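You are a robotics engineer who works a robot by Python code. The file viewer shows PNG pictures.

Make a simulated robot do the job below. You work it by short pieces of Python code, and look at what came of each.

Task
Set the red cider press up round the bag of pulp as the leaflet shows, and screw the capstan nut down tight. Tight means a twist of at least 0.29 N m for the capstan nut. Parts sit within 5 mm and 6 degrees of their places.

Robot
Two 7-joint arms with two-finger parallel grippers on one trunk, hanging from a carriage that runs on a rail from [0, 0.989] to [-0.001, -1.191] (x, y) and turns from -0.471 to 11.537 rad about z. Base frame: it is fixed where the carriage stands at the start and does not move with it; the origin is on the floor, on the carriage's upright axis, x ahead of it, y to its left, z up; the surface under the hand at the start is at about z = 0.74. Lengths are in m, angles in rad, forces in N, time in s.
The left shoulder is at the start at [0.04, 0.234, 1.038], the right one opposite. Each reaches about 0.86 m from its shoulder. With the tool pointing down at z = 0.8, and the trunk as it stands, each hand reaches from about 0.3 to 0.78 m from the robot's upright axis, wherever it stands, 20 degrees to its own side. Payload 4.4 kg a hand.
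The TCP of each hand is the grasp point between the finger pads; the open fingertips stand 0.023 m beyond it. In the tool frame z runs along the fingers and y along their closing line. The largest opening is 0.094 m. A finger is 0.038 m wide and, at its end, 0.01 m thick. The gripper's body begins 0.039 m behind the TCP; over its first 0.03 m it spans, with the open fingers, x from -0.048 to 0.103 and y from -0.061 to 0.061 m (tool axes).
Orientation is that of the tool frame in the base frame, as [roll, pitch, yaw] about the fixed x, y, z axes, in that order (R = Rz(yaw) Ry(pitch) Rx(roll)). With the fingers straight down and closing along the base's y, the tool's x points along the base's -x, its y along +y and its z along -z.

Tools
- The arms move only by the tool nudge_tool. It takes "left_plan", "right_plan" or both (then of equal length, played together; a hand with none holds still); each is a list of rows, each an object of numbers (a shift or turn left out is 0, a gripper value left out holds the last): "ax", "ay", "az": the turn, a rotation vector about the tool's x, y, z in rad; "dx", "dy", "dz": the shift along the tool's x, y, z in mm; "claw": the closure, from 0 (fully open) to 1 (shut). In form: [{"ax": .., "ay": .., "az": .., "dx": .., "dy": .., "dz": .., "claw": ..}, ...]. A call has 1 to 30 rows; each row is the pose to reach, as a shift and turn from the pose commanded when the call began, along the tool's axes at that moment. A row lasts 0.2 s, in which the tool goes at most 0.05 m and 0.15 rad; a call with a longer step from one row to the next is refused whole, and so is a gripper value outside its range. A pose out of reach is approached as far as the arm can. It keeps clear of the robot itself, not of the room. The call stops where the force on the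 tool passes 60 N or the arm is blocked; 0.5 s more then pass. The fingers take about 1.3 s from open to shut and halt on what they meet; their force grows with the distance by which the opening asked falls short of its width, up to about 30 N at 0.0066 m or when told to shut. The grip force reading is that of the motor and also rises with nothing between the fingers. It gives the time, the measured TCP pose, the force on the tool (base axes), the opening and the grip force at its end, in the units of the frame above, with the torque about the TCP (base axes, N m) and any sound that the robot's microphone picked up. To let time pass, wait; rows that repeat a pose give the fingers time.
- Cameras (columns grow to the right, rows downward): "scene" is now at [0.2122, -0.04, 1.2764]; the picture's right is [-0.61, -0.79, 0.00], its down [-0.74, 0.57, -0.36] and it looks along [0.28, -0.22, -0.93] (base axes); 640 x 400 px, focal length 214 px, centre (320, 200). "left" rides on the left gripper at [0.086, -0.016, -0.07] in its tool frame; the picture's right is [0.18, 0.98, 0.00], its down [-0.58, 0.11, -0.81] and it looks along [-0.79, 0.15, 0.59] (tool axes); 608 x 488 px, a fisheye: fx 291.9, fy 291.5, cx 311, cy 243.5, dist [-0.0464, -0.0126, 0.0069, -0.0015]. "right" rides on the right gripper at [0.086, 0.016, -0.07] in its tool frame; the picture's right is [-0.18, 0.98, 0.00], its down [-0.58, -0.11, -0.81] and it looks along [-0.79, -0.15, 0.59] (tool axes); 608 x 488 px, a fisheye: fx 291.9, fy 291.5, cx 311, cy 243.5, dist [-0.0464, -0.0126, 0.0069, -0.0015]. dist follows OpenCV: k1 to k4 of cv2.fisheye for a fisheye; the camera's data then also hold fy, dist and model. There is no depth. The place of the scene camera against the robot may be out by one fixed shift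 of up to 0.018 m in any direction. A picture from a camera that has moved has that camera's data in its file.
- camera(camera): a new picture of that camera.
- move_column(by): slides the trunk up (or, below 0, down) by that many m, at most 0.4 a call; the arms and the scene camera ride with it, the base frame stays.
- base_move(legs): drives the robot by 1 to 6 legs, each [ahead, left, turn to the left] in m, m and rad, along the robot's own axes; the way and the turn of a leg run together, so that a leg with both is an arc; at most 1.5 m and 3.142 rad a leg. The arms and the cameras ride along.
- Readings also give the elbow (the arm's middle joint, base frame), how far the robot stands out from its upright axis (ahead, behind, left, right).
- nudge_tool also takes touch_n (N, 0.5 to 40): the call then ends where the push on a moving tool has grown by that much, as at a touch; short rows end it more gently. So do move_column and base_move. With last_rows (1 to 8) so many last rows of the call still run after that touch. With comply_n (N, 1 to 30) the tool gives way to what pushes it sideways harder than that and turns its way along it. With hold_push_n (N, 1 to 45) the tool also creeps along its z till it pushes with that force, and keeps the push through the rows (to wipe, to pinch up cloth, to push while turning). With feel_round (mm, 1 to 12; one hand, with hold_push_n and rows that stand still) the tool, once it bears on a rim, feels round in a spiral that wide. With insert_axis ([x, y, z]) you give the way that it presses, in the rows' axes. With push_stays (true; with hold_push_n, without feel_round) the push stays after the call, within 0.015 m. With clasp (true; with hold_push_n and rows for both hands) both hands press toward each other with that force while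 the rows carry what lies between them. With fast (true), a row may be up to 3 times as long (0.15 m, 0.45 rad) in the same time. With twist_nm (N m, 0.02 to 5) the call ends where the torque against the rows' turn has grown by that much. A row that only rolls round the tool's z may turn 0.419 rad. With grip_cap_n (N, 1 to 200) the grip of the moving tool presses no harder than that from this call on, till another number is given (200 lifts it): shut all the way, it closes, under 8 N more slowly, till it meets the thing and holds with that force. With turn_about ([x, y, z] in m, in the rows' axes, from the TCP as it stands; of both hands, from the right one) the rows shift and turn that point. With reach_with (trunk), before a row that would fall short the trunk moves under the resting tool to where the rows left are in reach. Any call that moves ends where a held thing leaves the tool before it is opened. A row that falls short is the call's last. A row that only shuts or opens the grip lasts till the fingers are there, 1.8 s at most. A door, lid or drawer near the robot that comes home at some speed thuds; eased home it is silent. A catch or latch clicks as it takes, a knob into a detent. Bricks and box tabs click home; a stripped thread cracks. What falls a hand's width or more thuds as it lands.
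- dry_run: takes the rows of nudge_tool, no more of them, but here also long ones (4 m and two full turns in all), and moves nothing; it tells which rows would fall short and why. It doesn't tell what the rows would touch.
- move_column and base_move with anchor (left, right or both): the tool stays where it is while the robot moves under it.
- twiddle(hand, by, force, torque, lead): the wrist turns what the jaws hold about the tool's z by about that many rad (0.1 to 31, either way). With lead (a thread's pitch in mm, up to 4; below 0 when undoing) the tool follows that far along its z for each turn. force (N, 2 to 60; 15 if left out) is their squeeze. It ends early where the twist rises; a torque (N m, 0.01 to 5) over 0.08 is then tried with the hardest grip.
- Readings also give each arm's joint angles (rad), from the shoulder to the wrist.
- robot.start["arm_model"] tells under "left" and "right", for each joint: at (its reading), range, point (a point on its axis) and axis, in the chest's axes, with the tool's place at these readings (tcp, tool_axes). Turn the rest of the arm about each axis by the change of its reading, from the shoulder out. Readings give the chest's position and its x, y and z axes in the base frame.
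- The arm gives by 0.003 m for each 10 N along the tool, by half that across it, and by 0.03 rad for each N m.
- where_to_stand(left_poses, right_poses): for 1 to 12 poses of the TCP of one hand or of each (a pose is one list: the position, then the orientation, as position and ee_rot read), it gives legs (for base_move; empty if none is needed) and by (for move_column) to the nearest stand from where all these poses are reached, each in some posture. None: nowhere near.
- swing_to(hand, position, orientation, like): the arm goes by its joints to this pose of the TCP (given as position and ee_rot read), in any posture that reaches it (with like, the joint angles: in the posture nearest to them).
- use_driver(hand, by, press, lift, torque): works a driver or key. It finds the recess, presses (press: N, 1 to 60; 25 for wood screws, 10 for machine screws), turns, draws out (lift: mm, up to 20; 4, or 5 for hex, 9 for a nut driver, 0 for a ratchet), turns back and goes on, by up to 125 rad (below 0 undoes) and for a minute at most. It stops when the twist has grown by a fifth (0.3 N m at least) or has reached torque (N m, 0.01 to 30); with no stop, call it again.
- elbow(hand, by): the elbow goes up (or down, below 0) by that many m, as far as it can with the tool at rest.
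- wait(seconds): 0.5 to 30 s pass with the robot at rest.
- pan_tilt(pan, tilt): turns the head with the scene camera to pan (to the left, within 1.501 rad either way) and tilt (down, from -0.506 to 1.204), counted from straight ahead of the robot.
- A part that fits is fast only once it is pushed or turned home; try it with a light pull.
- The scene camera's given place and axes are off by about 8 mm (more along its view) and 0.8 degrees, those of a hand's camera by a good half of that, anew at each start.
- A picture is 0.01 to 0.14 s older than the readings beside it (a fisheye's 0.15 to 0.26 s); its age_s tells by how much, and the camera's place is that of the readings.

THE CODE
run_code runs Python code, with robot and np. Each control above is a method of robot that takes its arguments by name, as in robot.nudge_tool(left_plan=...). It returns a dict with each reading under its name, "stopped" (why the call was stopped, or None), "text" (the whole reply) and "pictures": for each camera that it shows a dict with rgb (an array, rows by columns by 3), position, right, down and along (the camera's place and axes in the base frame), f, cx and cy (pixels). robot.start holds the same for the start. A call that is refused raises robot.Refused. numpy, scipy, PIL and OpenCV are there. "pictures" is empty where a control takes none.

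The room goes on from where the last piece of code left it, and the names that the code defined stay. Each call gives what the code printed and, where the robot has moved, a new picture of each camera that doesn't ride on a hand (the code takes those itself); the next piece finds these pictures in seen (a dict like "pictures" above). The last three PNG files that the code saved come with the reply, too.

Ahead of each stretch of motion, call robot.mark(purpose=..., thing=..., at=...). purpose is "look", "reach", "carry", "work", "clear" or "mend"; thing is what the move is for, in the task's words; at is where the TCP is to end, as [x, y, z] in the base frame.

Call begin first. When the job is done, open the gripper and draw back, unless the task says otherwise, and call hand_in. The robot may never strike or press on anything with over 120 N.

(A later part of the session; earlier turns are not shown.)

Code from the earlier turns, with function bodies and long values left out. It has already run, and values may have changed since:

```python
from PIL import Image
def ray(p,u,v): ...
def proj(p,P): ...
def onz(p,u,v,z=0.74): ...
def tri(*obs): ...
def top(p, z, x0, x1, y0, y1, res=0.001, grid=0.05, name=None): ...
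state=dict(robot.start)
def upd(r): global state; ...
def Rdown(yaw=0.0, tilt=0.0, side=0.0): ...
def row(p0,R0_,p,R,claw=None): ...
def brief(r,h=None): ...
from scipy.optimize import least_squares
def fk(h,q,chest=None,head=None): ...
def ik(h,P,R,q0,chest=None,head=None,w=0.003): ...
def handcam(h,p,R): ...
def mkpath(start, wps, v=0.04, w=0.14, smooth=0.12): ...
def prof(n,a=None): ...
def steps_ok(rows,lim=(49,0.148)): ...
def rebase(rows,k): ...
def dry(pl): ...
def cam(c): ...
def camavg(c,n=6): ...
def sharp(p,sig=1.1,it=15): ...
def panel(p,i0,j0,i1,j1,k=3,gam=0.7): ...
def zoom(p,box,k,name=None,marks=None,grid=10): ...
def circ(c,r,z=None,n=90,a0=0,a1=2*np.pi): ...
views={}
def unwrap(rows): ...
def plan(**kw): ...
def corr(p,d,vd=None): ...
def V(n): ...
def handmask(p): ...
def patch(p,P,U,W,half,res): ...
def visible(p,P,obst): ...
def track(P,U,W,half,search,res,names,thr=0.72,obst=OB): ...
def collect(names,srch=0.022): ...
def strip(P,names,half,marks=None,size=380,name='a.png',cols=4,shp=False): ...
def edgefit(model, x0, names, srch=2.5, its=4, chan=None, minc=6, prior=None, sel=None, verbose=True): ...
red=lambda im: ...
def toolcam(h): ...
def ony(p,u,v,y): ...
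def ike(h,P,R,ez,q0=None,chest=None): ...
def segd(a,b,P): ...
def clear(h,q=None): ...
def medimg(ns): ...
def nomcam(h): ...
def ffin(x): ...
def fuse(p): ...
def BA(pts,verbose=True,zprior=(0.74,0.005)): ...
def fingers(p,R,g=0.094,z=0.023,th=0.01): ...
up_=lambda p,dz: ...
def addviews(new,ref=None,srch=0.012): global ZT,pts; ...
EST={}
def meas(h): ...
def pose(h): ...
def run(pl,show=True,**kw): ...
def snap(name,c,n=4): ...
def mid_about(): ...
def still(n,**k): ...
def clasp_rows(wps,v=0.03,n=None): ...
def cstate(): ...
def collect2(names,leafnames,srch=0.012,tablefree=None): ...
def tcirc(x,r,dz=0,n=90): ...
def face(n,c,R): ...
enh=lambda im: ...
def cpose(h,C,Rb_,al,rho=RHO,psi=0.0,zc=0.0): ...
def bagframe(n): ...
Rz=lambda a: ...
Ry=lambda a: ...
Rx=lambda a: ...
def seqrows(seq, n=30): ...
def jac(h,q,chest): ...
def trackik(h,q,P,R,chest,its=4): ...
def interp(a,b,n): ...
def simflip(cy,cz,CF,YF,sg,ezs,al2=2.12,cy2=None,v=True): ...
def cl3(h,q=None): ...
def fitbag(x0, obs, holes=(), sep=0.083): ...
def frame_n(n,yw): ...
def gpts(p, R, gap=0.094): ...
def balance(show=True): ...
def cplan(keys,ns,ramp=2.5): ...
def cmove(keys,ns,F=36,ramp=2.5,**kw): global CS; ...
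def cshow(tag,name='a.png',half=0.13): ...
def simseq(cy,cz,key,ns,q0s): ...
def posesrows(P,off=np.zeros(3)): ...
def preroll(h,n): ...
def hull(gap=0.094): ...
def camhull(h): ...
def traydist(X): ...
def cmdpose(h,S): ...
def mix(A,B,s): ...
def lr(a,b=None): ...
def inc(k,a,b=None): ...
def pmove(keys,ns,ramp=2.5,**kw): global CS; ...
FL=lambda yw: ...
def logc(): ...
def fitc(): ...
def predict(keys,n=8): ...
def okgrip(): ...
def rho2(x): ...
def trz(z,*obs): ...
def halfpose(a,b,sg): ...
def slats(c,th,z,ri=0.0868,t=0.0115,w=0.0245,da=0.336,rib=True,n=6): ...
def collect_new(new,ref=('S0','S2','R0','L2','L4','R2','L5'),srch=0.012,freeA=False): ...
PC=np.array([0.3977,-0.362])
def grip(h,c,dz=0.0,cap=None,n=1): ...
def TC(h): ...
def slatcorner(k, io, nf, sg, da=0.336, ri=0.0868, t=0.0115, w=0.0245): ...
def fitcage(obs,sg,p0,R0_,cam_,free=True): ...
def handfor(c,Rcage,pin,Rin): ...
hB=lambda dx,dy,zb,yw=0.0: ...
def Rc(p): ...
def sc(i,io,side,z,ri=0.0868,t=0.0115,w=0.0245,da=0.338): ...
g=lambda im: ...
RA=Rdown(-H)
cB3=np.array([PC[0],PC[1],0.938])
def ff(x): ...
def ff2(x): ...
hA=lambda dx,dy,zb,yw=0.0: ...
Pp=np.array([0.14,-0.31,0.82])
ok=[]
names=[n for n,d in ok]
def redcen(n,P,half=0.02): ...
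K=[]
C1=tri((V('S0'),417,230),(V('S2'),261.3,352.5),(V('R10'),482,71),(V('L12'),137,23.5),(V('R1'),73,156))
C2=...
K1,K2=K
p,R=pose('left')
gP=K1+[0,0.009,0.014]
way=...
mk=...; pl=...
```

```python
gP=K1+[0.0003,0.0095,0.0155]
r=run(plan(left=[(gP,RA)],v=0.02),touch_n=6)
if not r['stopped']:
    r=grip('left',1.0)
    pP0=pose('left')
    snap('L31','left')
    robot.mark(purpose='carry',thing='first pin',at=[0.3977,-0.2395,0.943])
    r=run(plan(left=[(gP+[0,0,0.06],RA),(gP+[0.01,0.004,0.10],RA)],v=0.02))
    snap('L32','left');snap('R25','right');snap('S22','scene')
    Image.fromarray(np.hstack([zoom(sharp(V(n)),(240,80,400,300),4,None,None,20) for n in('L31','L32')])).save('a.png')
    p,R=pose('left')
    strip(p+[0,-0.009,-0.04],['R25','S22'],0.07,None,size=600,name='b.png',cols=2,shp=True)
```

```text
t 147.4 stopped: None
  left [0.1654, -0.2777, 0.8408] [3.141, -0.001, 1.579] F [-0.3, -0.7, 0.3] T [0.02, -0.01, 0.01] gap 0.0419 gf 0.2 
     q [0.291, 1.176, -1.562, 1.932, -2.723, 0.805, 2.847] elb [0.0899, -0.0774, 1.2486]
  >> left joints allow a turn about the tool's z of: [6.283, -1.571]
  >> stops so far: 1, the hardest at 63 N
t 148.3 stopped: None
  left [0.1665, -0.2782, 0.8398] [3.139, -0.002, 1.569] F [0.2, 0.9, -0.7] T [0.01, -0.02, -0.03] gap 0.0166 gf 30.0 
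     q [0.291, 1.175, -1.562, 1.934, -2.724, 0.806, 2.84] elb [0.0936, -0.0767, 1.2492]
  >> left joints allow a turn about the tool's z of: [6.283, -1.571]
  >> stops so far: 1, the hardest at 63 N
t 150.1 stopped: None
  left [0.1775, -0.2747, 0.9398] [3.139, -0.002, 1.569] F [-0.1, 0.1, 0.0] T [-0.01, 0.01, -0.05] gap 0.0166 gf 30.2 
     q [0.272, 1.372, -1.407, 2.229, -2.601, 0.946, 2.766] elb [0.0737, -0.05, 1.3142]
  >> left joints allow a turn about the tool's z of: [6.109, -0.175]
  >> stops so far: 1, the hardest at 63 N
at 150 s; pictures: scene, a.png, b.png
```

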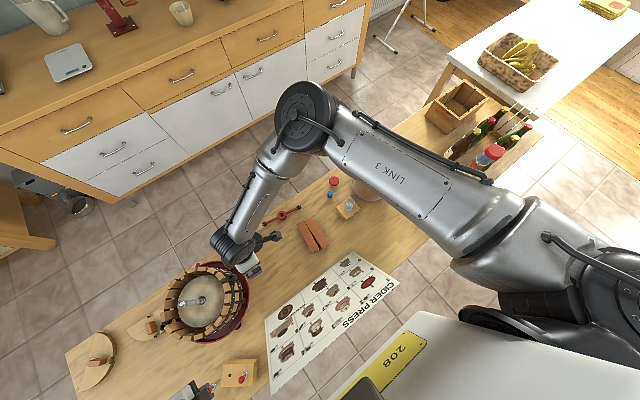

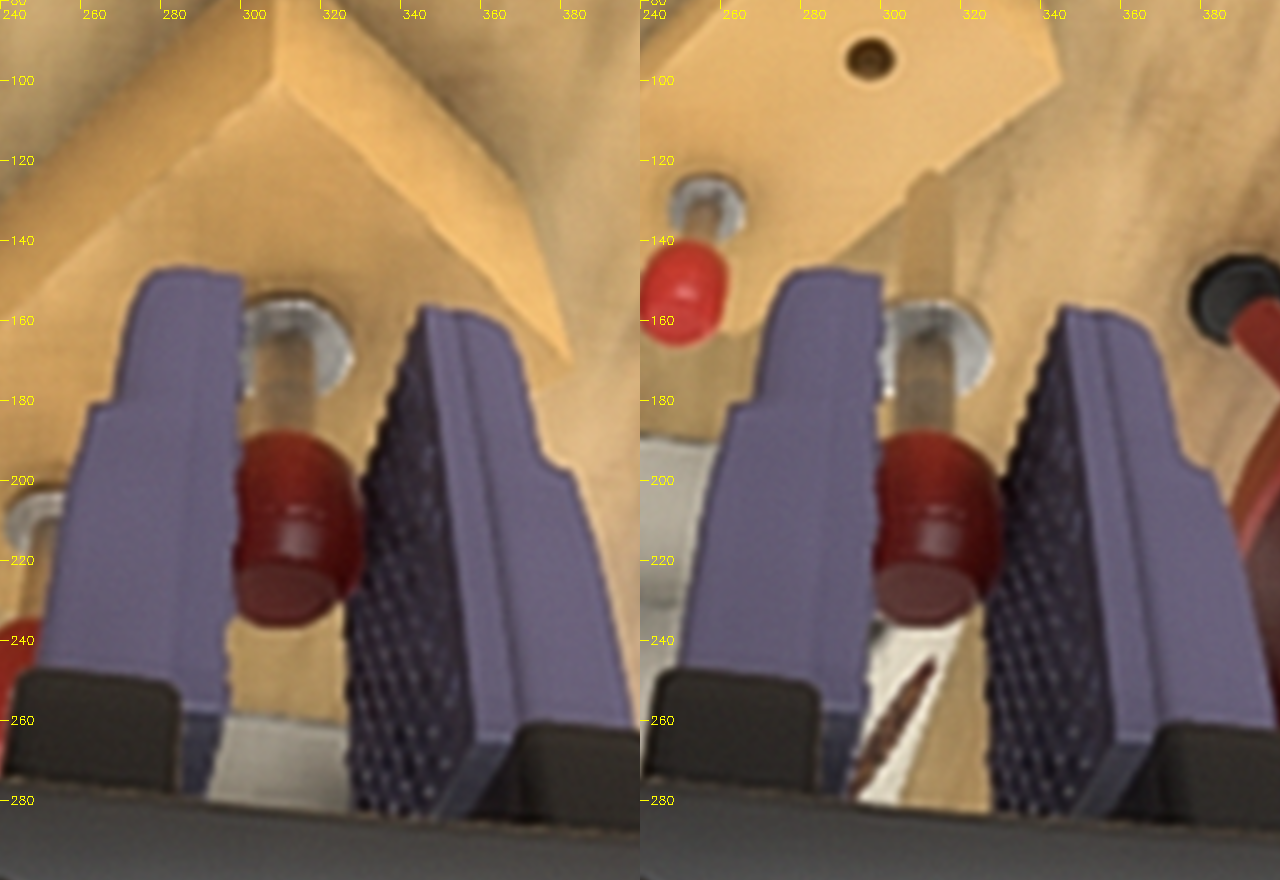

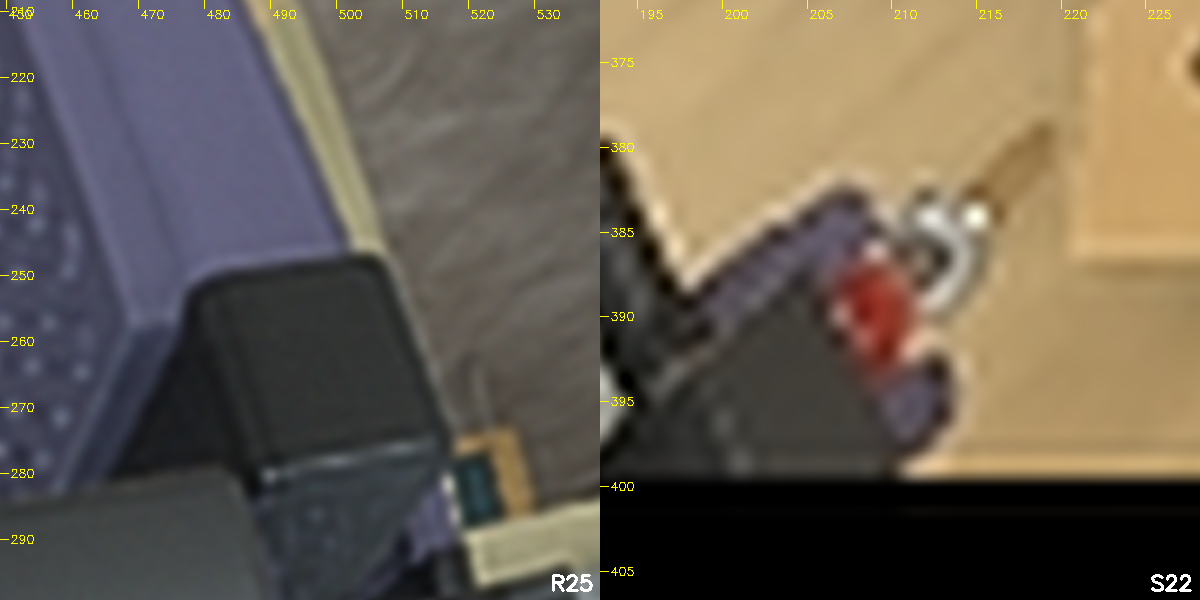

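```python
p,R=pose('left')
for nm,a,b in(('tip',(312,123),(219.3,378.7)),('collar',(311,167.5),(212.2,386.3)),('knob',(314,212),(208.7,390))):
    t=tri((V('L32'),*a),(V('S22'),*b));print(nm,t,R.inv().apply(t[0]-p).round(4))
TCl=TC('left')
def toolpt(h,u,v,z):
    c=TC(h);d=ray(c,u,v);o=np.array(c['position']);return o+d*(z-o[2])/d[2]
for nm,a,z in(('tip',(312,123),0.088),('collar',(311,167.5),0.046),('knob',(314,212),0.0155)):
    print(nm,toolpt('left',*a,z).round(4))
print(tri((V('L32'),297.5,94.5),(V('S22'),229,375.3)),onz(V('L32'),297.5,94.5,0.79))
```

```text
tip (array([ 0.1806, -0.2846,  0.8401]), [0.0013, 0.0013]) [-0.0101  0.0021  0.0983]
collar (array([ 0.1797, -0.285 ,  0.8886]), [0.0008, 0.0008]) [-0.0105  0.0012  0.0498]
knob (array([ 0.1806, -0.289 ,  0.9173]), [0.0004, 0.0004]) [-0.0144  0.0022  0.0211]
tip [-0.0048 -0.0002  0.088 ]
collar [-0.008  -0.0001  0.046 ]
knob [-0.0089  0.0016  0.0155]
(array([ 0.1684, -0.2876,  0.7888]), [0.0003, 0.0003]) [ 0.1681 -0.2871  0.79  ]
at 150 s; pictures: none, as the robot has not moved
```

```python
tipL=np.array([-0.0098,0.0004,0.097])
ePp=np.array([0.3980,-0.2492,0.917])
hp=lambda X,R,tip:(np.array(X)-R.apply(tip),R)
way=[(np.array([0.25,-0.24,1.015]),RA),(np.array([0.35,-0.228,1.042]),RA),hp(ePp+[0,0,0.014],RA,tipL)]
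pl=plan(left=way,v=0.03)
if dry(pl):
    r=run(pl)
    snap('L33','left');snap('R26','right');snap('S23','scene')
    p,R=pose('left');tp=p+R.apply(tipL);print(tp)
    mk=[circ(ePp,0.0058,n=20),np.array([tp])]
    strip(ePp,['L33','S23','S21','R26'],0.025,mk,size=500,name='a.png',cols=2,shp=True)
    zoom(sharp(V('L33')),(150,0,470,300),3,'b.png',None,20)
```

```text
10 rows: every row is in reach
t 152.4 stopped: None
  left [0.3994, -0.2408, 1.0275] [-3.137, 0.004, 1.569] F [-1.0, -0.5, -0.7] T [0.0, 0.03, -0.03] gap 0.0166 gf 30.5 
     q [0.686, 1.229, -1.168, 1.908, -1.983, 1.253, 2.255] elb [0.1442, -0.0685, 1.3016]
  >> left joints allow a turn about the tool's z of: [5.236, -0.698]
  >> stops so far: 1, the hardest at 63 N
[ 0.3988 -0.25    0.93  ]
at 152 s; pictures: scene, a.png, b.png
```

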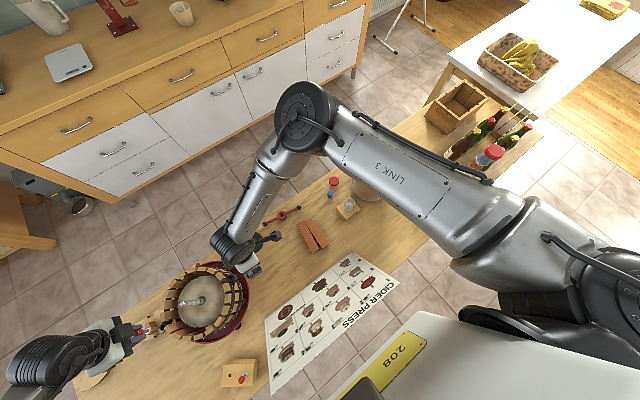

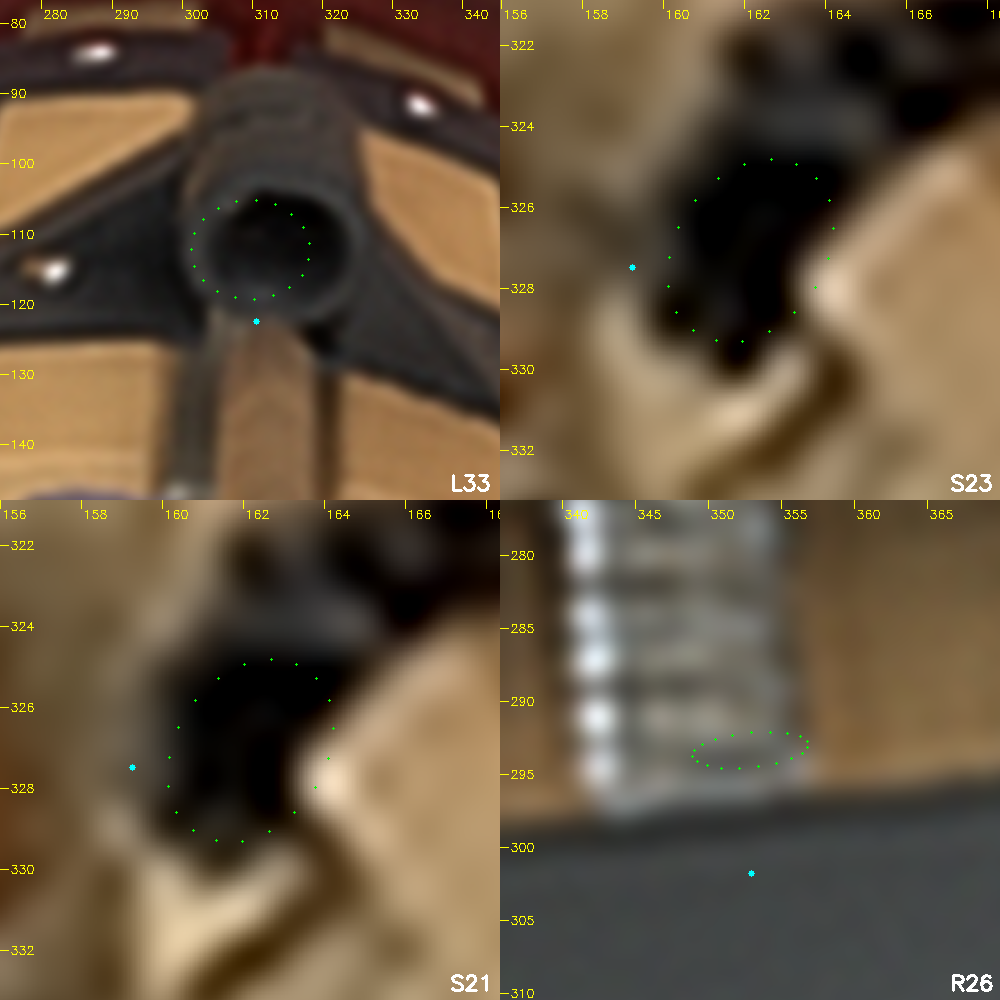

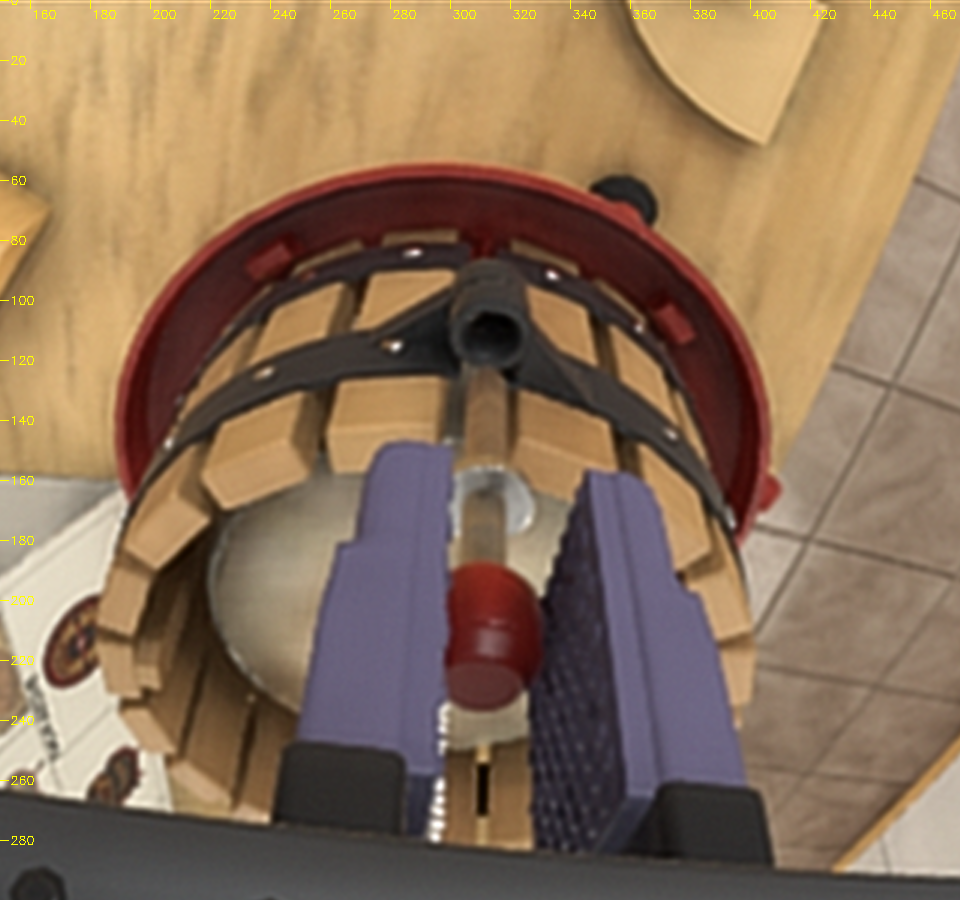

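```python
p,R=pose('left')
e=toolpt('left',312.7,112,p[2]-0.917);t=toolpt('left',312,122.5,0.097);print(e,t,e-t)
d=R.apply(np.r_[(e-t)[:2],0]);d[2]=0;print(d)
X=p+d
zfin=0.917+0.0485
pl=plan(left=[(X+[0,0,-0.008],R),(np.r_[X[:2],zfin-0.004],R)],v=0.012)
robot.mark(purpose='work',thing='first pin',at=[X[0],X[1],zfin])
r=run(pl,touch_n=6)
snap('L34','left')
zoom(sharp(V('L34')),(230,80,400,280),5,'a.png',None,20)
```

```text
[-0.008   0.0009  0.11  ] [-0.0095  0.0007  0.097 ] [0.0015 0.0002 0.013 ]
[0.0002 0.0015 0.    ]
t 155.8 stopped: stopped in row 7 (left hand): the force on the tool changed by as much as was asked; the commanded pose now lies on the row's line, as far along as the tool got
  left [0.3978, -0.2378, 0.9688] [-3.137, 0.005, 1.569] F [-0.8, -0.3, 0.8] T [0.0, 0.0, 0.02] gap 0.0166 gf 30.2 
     q [0.613, 1.155, -1.196, 1.784, -2.047, 1.154, 2.227] elb [0.1535, -0.0791, 1.2737]
  >> left joints allow a turn about the tool's z of: [5.236, -0.873]
  >> stops so far: 1, the hardest at 63 N
  >> stopped in row 7 (left hand): the force on the tool changed by as much as was asked; the commanded pose now lies on the row's line, as far along as the tool got
at 156 s; pictures: scene, a.png
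```

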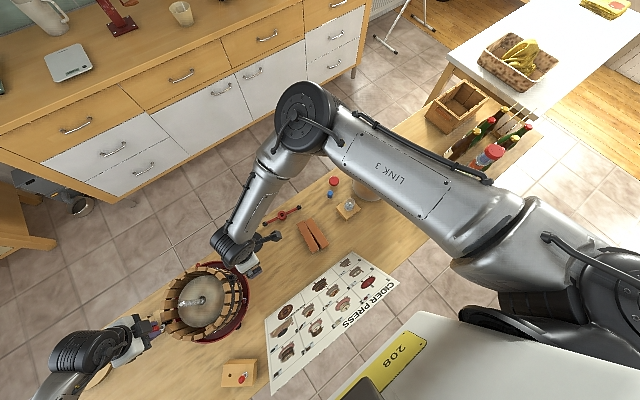

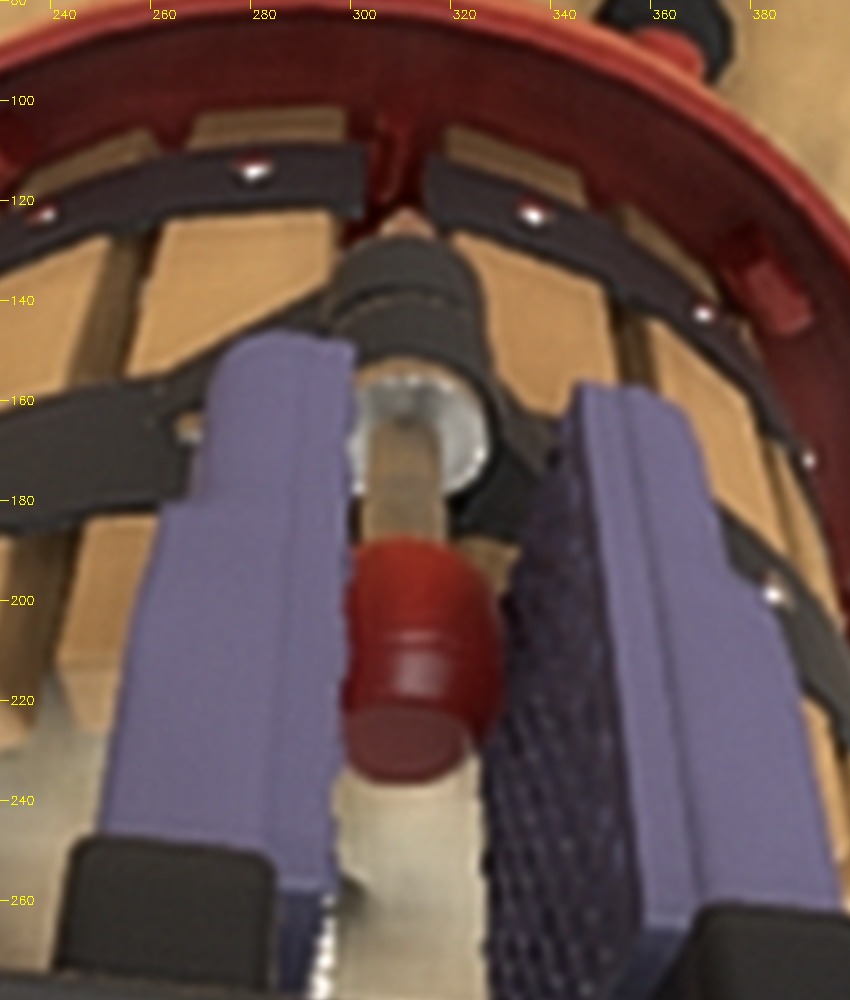

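```python
p,R=pose('left')
robot.mark(purpose='clear',thing='first pin',at=list(p+[0,0.02,0.05]))
grip('left',0.55)
r=run(plan(left=[(p+[0,0.005,0.03],RA),(p+[0,0.02,0.05],RA)],v=0.03))
print(state['right_joint angles'],state['chest position'])
robot.mark(purpose='reach',thing='half plates and second pin',at=[0.398,0.03,0.95])
r=upd(robot.base_move(legs=[[0,0.245,0]],anchor='right'));brief(r)
r=upd(robot.move_column(by=-0.07,anchor='right'));brief(r);EST.clear()
print(state['robot x, y, heading'],state['chest position'],cl3('left'),cl3('right'))
snap('L35','left');snap('R27','right');snap('S24','scene')
Image.fromarray(V('L35')['rgb']).save('a.png');Image.fromarray(V('R27')['rgb']).save('b.png')
```

```text
t 156.7 stopped: None
  left [0.3978, -0.2378, 0.9688] [-3.137, 0.005, 1.569] F [-1.0, -0.5, -0.1] T [0.01, 0.0, -0.02] gap 0.0427 gf 0.1 
     q [0.613, 1.155, -1.196, 1.784, -2.047, 1.154, 2.227] elb [0.1535, -0.0791, 1.2737]
  >> left joints allow a turn about the tool's z of: [5.236, -0.873]
  >> stops so far: 1, the hardest at 63 N
t 157.7 stopped: None
  left [0.3976, -0.2158, 1.0168] [3.14, -0.005, 1.578] F [-0.3, 0.5, -0.7] T [-0.03, -0.03, -0.01] gap 0.0427 gf 0.0 
     q [0.648, 1.251, -1.15, 1.861, -1.977, 1.208, 2.203] elb [0.1361, -0.0641, 1.303]
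  >> left joints allow a turn about the tool's z of: [5.236, -0.873]
  >> stops so far: 1, the hardest at 63 N
[1.501, -0.072, -2.29, 1.592, 1.424, -0.709, 0.187] [-0.001, -0.6442, 1.4126]
t 163.2 stopped: None
  left [0.3995, 0.0253, 1.0159] [3.139, -0.002, 1.573] F [0.3, 0.1, -0.1] T [-0.01, -0.03, -0.06] gap 0.0427 gf 0.0 
     q [0.651, 1.255, -1.148, 1.868, -1.972, 1.215, 2.204] elb [0.1385, 0.1811, 1.3034]
  right [0.3996, -0.5616, 0.992] [-3.141, 0.152, -1.574] F [0.0, 0.0, -0.2] T [-0.01, 0.03, 0.01] gap 0.0941 gf 0.0 
     q [1.648, 0.452, -2.541, 1.951, 1.173, -0.538, 0.089] elb [0.3841, -0.7867, 1.41]
  >> stops so far: 1, the hardest at 63 N
t 164.9 stopped: None
  left [0.3998, 0.0256, 0.947] [3.139, -0.002, 1.573] F [-0.3, 0.0, -0.1] T [0.01, 0.02, 0.0] gap 0.0427 gf 0.1 
     q [0.651, 1.253, -1.148, 1.864, -1.974, 1.213, 2.203] elb [0.1414, 0.1755, 1.2331]
  right [0.3996, -0.5613, 0.9925] [3.141, 0.154, -1.576] F [-0.2, 0.2, 0.7] T [0.0, 0.0, -0.01] gap 0.0941 gf 0.1 
     q [1.824, 0.485, -2.541, 2.082, 1.312, -0.572, 0.03] elb [0.3722, -0.7966, 1.3999]
  >> stops so far: 1, the hardest at 63 N
[0.0, -0.4008, -0.002] [-0.0003, -0.4019, 1.3406] [0.403 0.442 1.095] [0.27  0.337 0.507]
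at 165 s; pictures: scene, a.png, b.png
```

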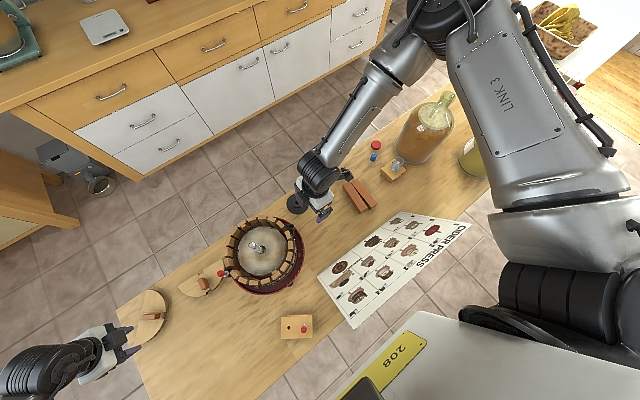

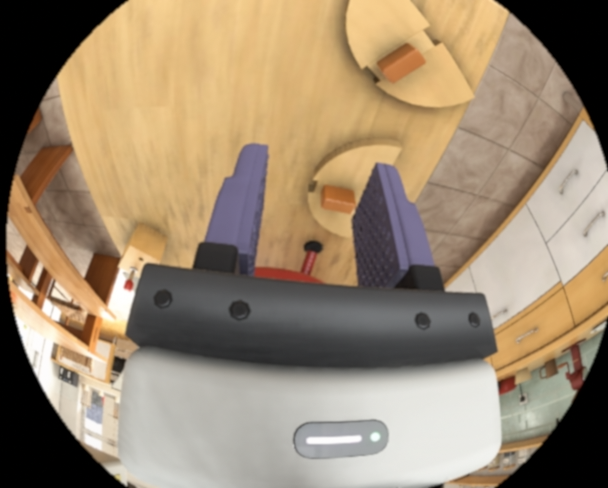

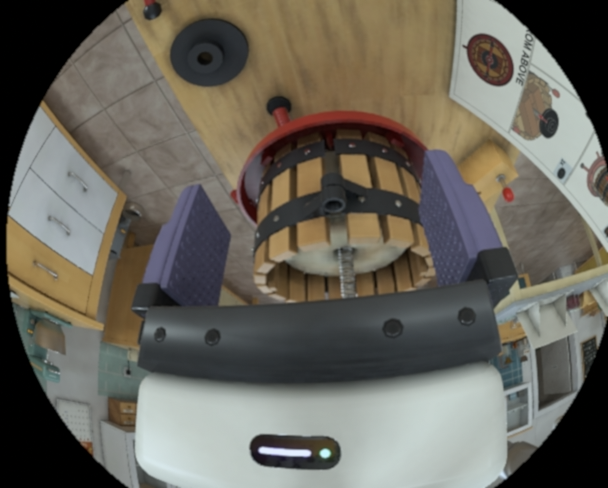

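```python
ims=[top(V(n),0.754,0.36,0.58,-0.22,0.18,0.0005,0.02) for n in('L35','S24')]
Image.fromarray(np.vstack(ims)).save('a.png')
zoom(sharp(V('L35')),(295,0,485,250),4.4,'b.png',None,10)
mk=[slats(cB3,0,0.938,da=0.338),slats(cB3,np.pi,0.938,da=0.338),np.array([[PC[0],PC[1],1.003],K2,[0.398,-0.249,0.9525]])]
zoom(V('S24'),(210,200,330,345),7,'c.png',mk,10)
```

```text
at 165 s; pictures: a.png, b.png, c.png
```

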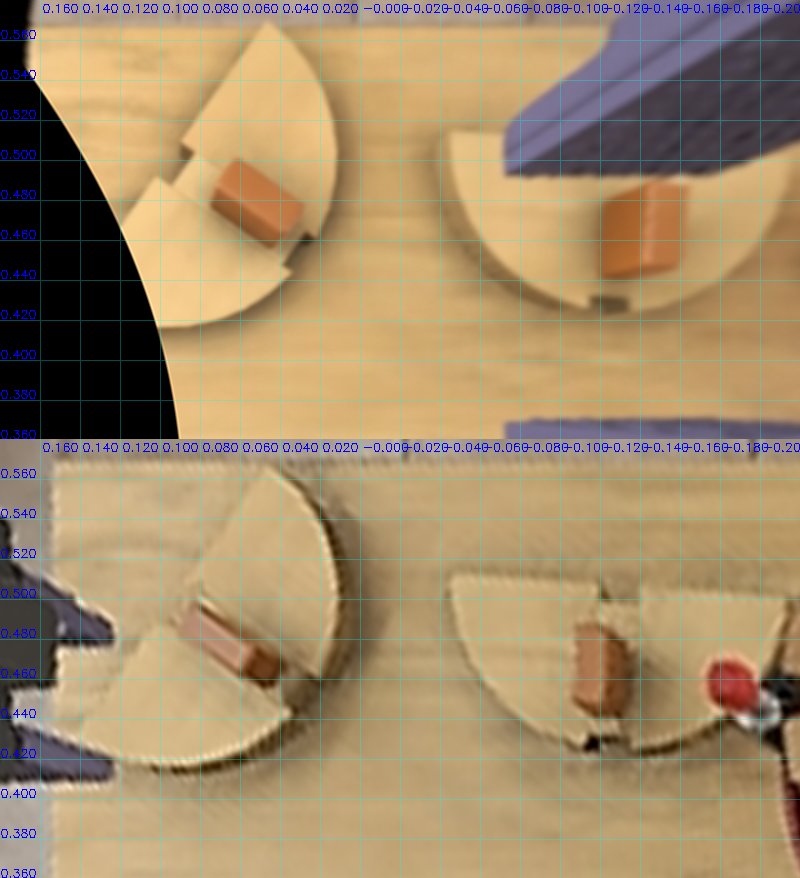

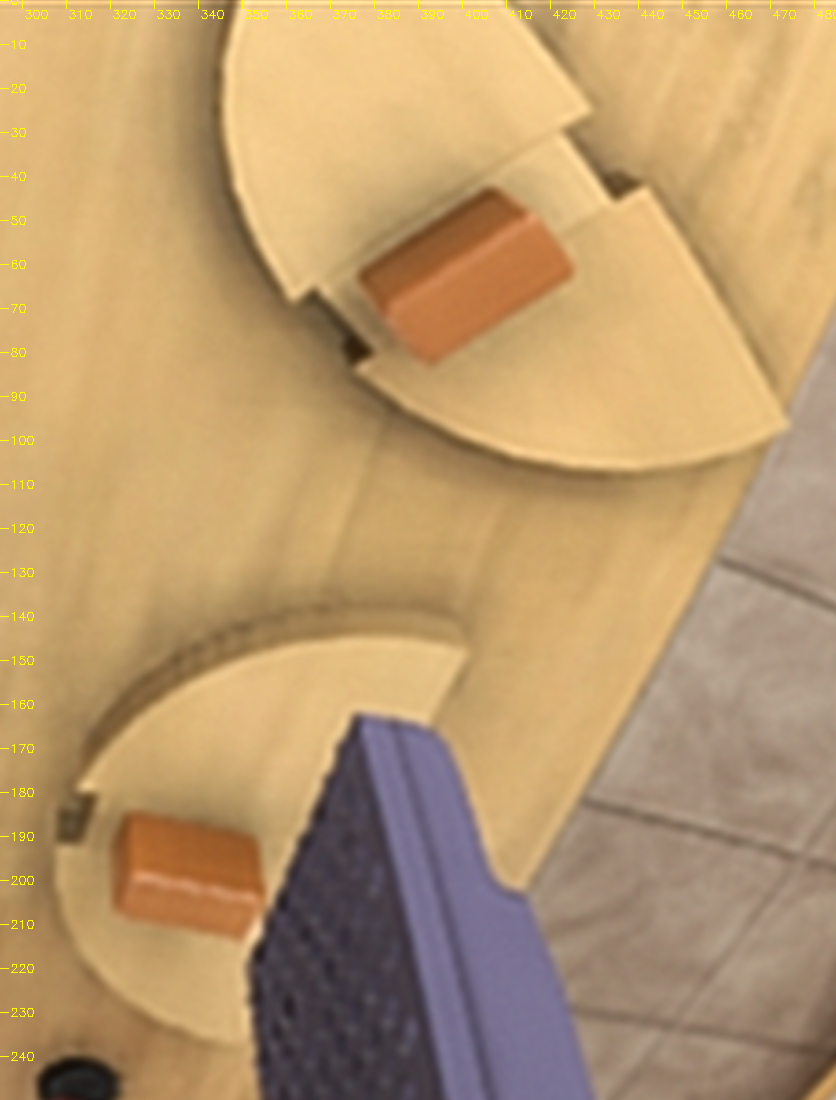

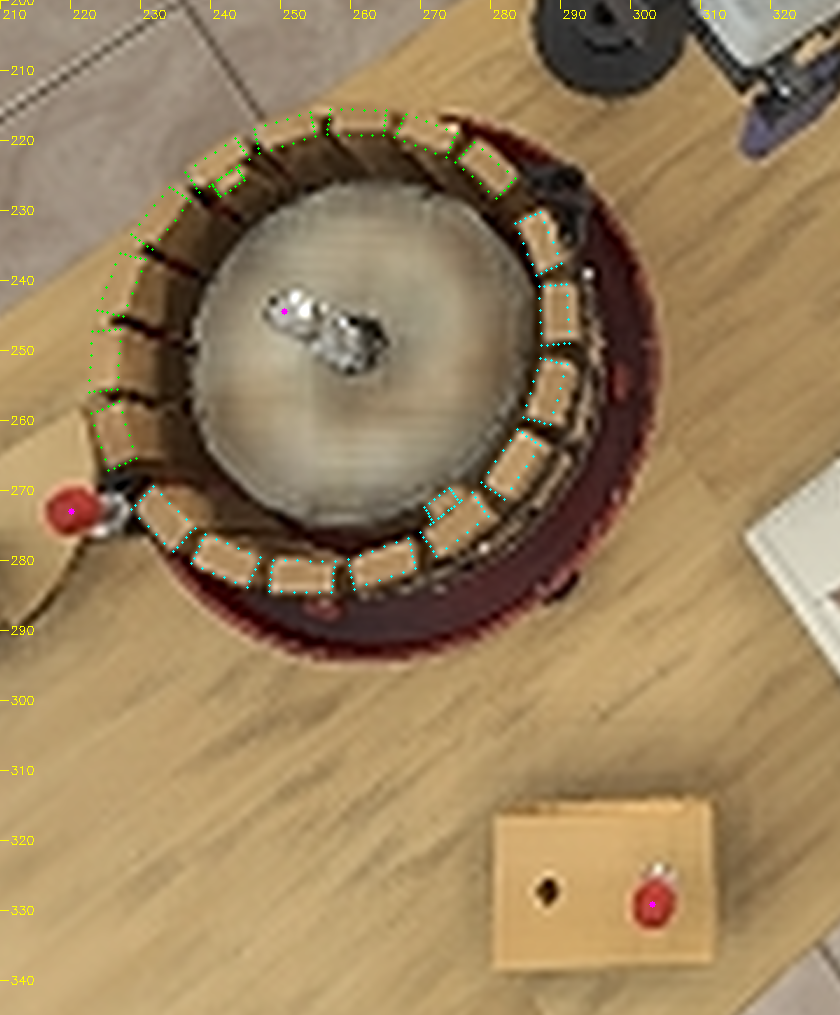

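```python
zoom(V('S24'),(110,252,230,352),10,'a.png',None,10)
zoom(sharp(V('L26')),(345,0,545,200),5,'b.png',None,10)
zoom(V('S21'),(60,305,170,395),10,'c.png',None,10)
```

```text
at 165 s; pictures: a.png, b.png, c.png
```

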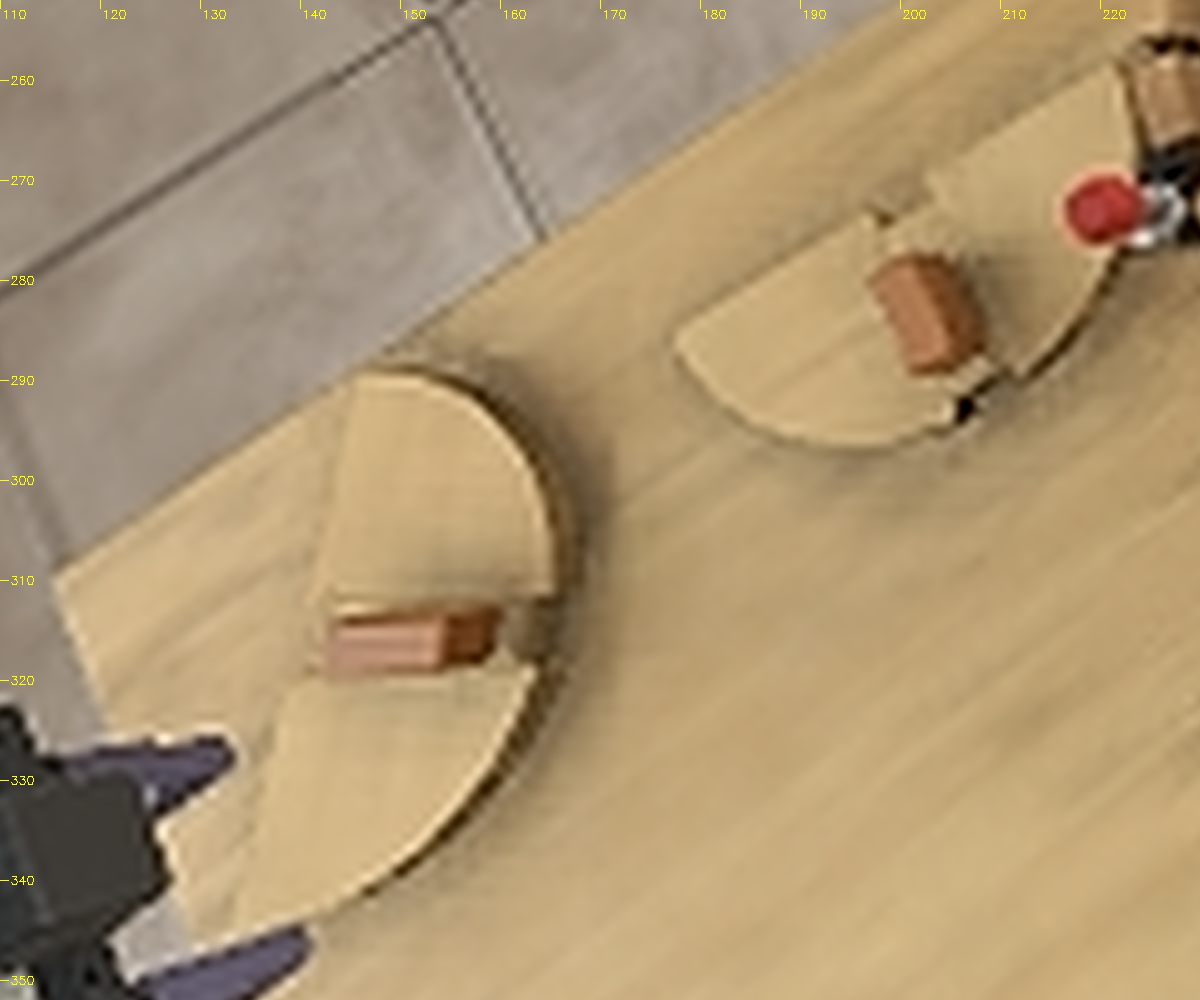

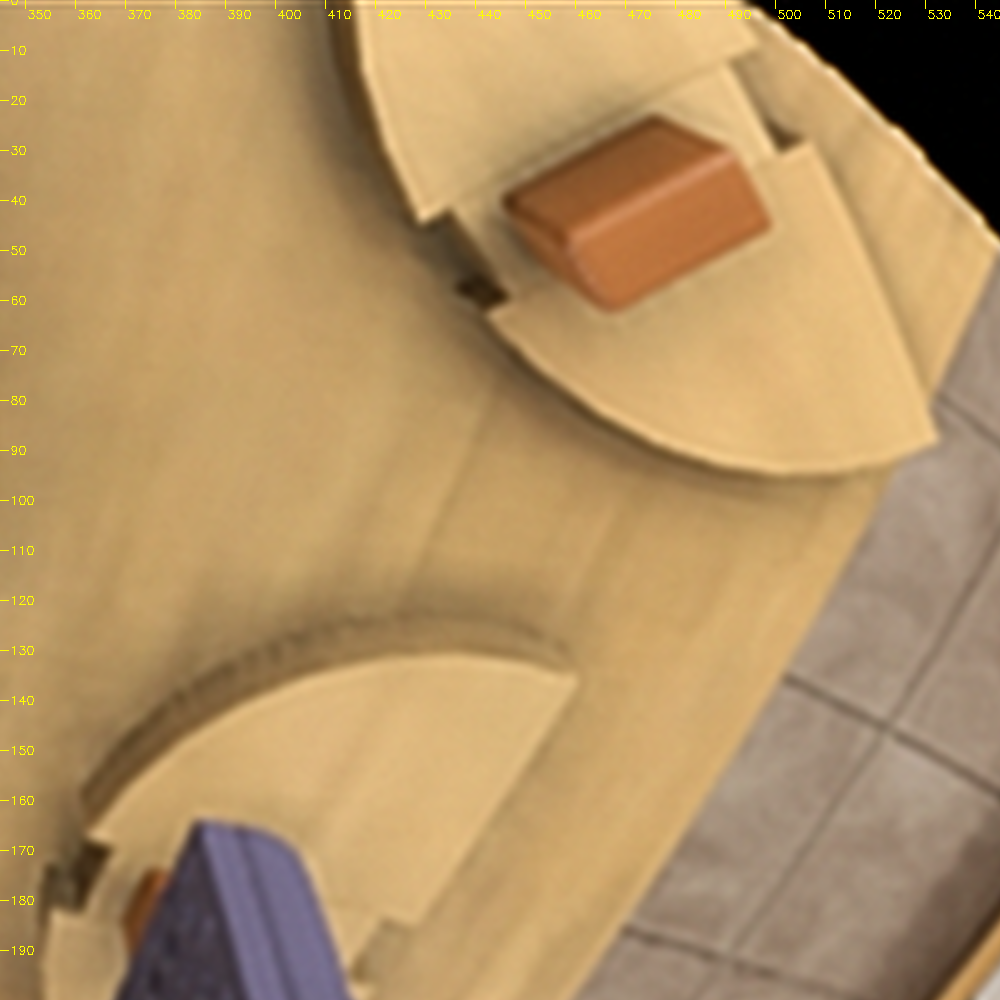

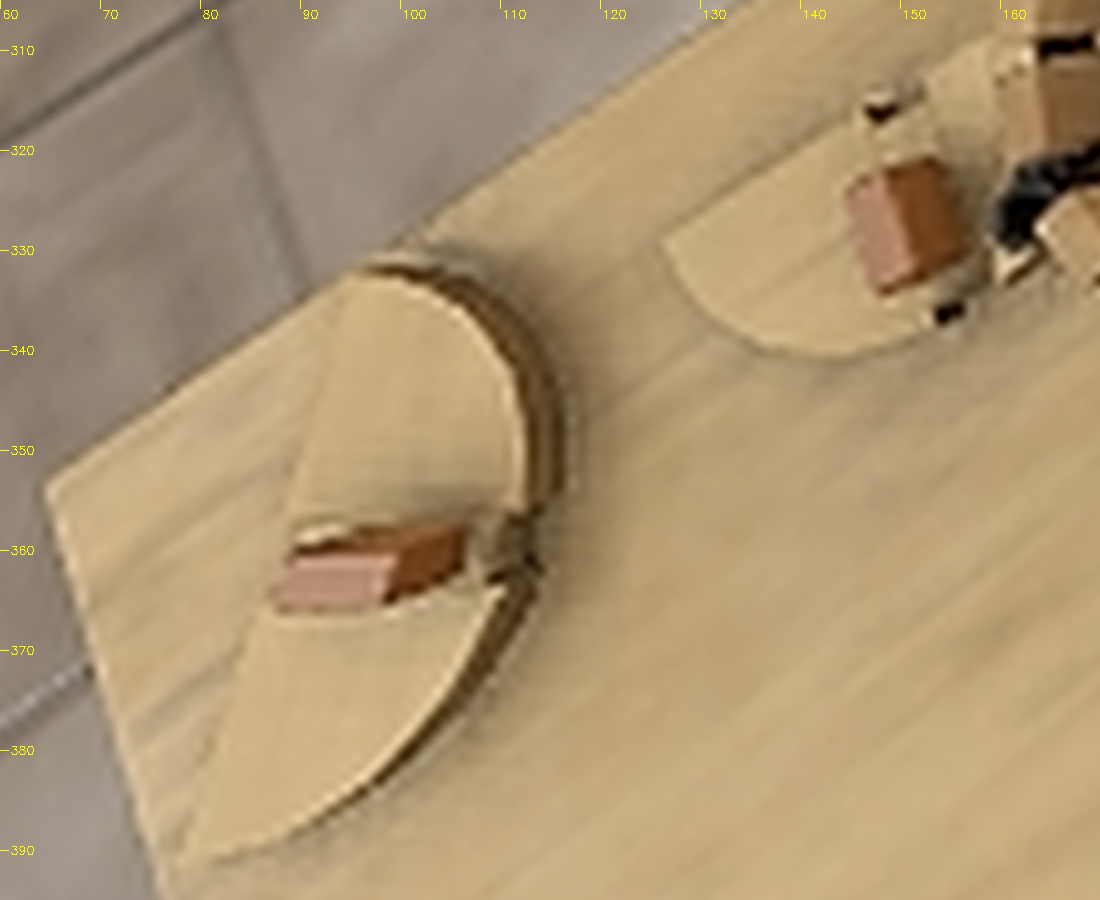

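```python
def pfeat(k,s,m):
    Rp,g,wn,di,do,r0,r1,wh,hh=m
    return {'c':[g,s*np.sqrt(Rp**2-g**2),0],'io':[g,s*wn/2,0],'ii':[di,s*wn/2,0],'oo':[np.sqrt(Rp**2-wn**2/4),s*wn/2,0],'oi':[do,s*wn/2,0],
            'ht0':[r0,s*wh/2,hh],'ht1':[r1,s*wh/2,hh],'hb0':[r0,s*wh/2,0],'hb1':[r1,s*wh/2,0]}[k]
def poutline(m):
    Rp,g,wn,di,do,r0,r1,wh,hh=m;o=[]
    def seg(a,b,n=6): o.extend(np.linspace(a,b,n))
    for s in(1,-1):
        a0=np.arcsin(wn/2/Rp);a1=np.arccos(g/Rp)
        o.extend([[Rp*np.cos(a),s*Rp*np.sin(a),0] for a in np.linspace(a0,a1,30)])
        F=lambda k:np.array(pfeat(k,s,m));G=lambda k:np.array(pfeat(k,-s,m))
        seg(F('c'),F('io'),18);seg(F('io'),F('ii'),3);seg(F('ii'),G('ii'));seg(F('oo'),F('oi'),3);seg(F('oi'),G('oi'));seg(F('ht0'),F('ht1'),10);seg(F('ht0'),G('ht0'),5);seg(F('ht1'),G('ht1'),5)
    return np.array(o)
ob=[(1,'L35','c',1,474,97),(1,'L35','io',1,442,42.5),(1,'L35','io',-1,429.5,24.5),(1,'L35','ii',1,434.5,46),(1,'L35','ii',-1,422.5,29.5),(1,'L35','oo',-1,361,69),(1,'L35','oo',1,375.5,84),(1,'L35','oi',-1,367,65.5),(1,'L35','oi',1,380,80.5),
(1,'L35','ht1',-1,383,71),(1,'L35','ht0',-1,416,48),(1,'L35','ht0',1,425.5,61),(1,'L35','ht1',1,392.5,83),(1,'L35','hb1',-1,376.5,61.5),(1,'L35','hb0',-1,407,42),
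(1,'L26','c',1,532.5,88),(1,'L26','io',1,506.5,28.5),(1,'L26','io',-1,497,9),(1,'L26','ii',1,500,31),(1,'L26','ii',-1,489,12),(1,'L26','oo',-1,428.5,44.5),(1,'L26','oo',1,442,63),(1,'L26','oi',-1,435.5,42),(1,'L26','oi',1,447,60),
(1,'L26','ht1',-1,457.5,47),(1,'L26','ht0',-1,490.5,29.5),(1,'L26','ht0',1,499.5,45),(1,'L26','ht1',1,467,63.5),(1,'L26','hb1',-1,445,39.5),(1,'L26','hb0',-1,476,22.5),
(1,'S24','c',1,145.5,289.7),(1,'S24','oo',1,165.2,311.6),(1,'S24','oo',-1,163.5,318.6),(1,'S24','ht1',1,154.3,314),(1,'S24','ht1',-1,153.7,319.2),(1,'S24','ht0',1,143.4,314.8),(1,'S24','ht0',-1,142.3,319.8),(1,'S24','hb1',1,160.2,312.5),
(1,'S21','c',1,94.8,332.3),(1,'S21','c',-1,78,391),(1,'S21','ht1',1,99.7,360.3),(1,'S21','ht1',-1,98,365.6),(1,'S21','ht0',-1,87,366.3),
(0,'L35','c',-1,401.5,148),(0,'L35','oo',-1,312.5,179.8),(0,'L35','oi',-1,317,180.3),(0,'L35','oo',1,307.8,191.5),(0,'L35','oi',1,313,192),(0,'L35','ht1',-1,323.5,198),(0,'L35','ht1',1,321,208.5),(0,'L35','ht0',1,350.5,213.7),(0,'L35','hb1',-1,324,184.5),(0,'L35','hb0',-1,353,190),
(0,'L26','c',-1,460.5,135.5),(0,'L26','oo',-1,362,167),(0,'L26','oi',-1,367,168.5),(0,'L26','oo',1,355.5,182),(0,'L26','oi',1,361.5,182.5),(0,'L26','io',-1,427.5,185),
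(0,'S24','c',-1,177.5,286),(0,'S24','c',1,221.3,258.3),(0,'S24','io',-1,196.8,273.3),(0,'S24','io',1,202.5,269.6),(0,'S24','oo',-1,205,294.3),(0,'S24','oo',1,211.5,290),(0,'S24','ht0',-1,197,280),(0,'S24','ht1',-1,201.3,290),(0,'S21','c',-1,126.3,329.2),(0,'S21','ht0',-1,144.5,324),(0,'S21','ht1',-1,148.3,334.8)]
arcs=[(1,'L35',[(345.5,20),(348,42),(354,58),(395,98),(415,104.5),(435,106.5),(455,104)]),(1,'L26',[(416.5,10),(421,28),(465,83.5),(485,92),(505,94.5),(520,92.5)]),(0,'L35',[(330,160.5),(350,148.5),(375,144.5),(308,200),(317,222),(335,234)]),(0,'L26',[(380,147.5),(405,134),(435,131)]),(0,'S24',[(185,294),(195,296.7),(218,282)]),(1,'S24',[(157,292),(163.5,300),(157,331.5),(147,340.7)]),(1,'S21',[(108,337.5),(112.3,350),(103.5,376),(90,387.5)])]
def ff(x):
    m=x[7:];o=[]
    for i,n,k,s,u,v in ob:
        X=np.r_[x[3*i:3*i+2],x[6]]+Rz(x[3*i+2]).apply(pfeat(k,s,m));o+=list((proj(V(n),X)-[u,v])/(0.5 if n[0]=='S' else 1))
    for i,n,pts in arcs:
        for u,v in pts: o.append((np.linalg.norm(onz(V(n),u,v,x[6])[:2]-x[3*i:3*i+2])-m[0])/0.001)
    return np.array(o)
s=least_squares(ff,np.r_[0.507,-0.11,3.07,0.503,0.113,-2.2,0.754,0.084,0.001,0.02,0.009,0.077,0.025,0.065,0.014,0.025],x_scale=0.001,loss='soft_l1');print(s.x.round(4),np.sqrt(np.mean(s.fun**2)));print(s.fun.round(1))
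PM=s.x[7:].copy();PL=[(np.r_[s.x[3*i:3*i+2],s.x[6]],s.x[3*i+2]) for i in(0,1)]
mk=[c_+Rz(a_).apply(poutline(PM)) for c_,a_ in PL]
zoom(V('S24'),(110,252,230,352),8,'a.png',mk,10);zoom(sharp(V('L35')),(295,0,485,250),4,'b.png',mk,10)
```

```text
code99:3: RuntimeWarning: invalid value encountered in sqrt
  return {'c':[g,s*np.sqrt(Rp**2-g**2),0],'io':[g,s*wn/2,0],'ii':[di,s*wn/2,0],'oo':[np.sqrt(Rp**2-wn**2/4),s*wn/2,0],'oi':[do,s*wn/2,0],
[ 0.509  -0.1292  3.0693  0.5014  0.0976 -2.187   0.753   0.0848  0.0011  0.0216  0.0101  0.0772  0.031   0.0684  0.015   0.0267] 1.2162320246353886
[ 0.4 -1.1 -0.4 -1.3 -0.2 -0.4  0.1 -0.8 -0.4 -1.3  0.3 -1.4 -0.1 -1.1 -0.1 -1.9  0.9 -1.4 -0.5 -1.5  0.2 -0.1  0.1 -0.4  0.1 -1.5 -0.1 -0.5  0.1 -1.  -0.8
  1.5 -0.2  1.2 -1.1  1.5 -0.   1.8  0.3  1.6 -0.4  1.9 -0.8  2.  -1.3  0.8  0.   1.5 -0.3  2.8  0.1  2.4 -1.1  1.6 -1.   0.8 -1.   1.8 -1.   2.  -0.1 -1.4
 -0.7 -0.2 -0.1  0.1 -0.1 -0.2 -1.  -0.3 -1.5 -0.7 -1.6 -0.4 -0.6  0.6 -0.1  0.5 -1.1  1.9 -0.1 -0.4  0.4 -0.2 -0.6 -0.5 -0.5 -1.2 -0.2 -1.9  0.8 -1.3 -0.
 -0.9  0.1 -0.4  1.4 -0.3  0.2 -2.1  0.3 -1.6  0.1 -2.1 -0.  -1.4 -1.4  2.6 -1.1  2.1 -0.1  2.  -1.7  1.6 -1.9  2.5 -0.9  1.8 -1.2 -1.5  0.1 -0.8 -0.  -0.6
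 -0.1 -0.2  1.8 -0.7  0.4  0.4 -0.2 -0.5 -0.4 -0.9 -0.8 -1.1 -0.4  0.8 -1.3 -0.2  0.   0.5  1.   2.1  1.6  1.1  0.8 -0.8 -1.  -1.5 -2.  -2.3 -2.1 -2.  -0.1
 -1.2 -0.7  2.1  3.3  2.2  3.7  2.2 -0.9  0.1 -2.9  0.6  1.   0.8  0.3  1.   0.   0.8 -1. ]
at 165 s; pictures: a.png, b.png
```

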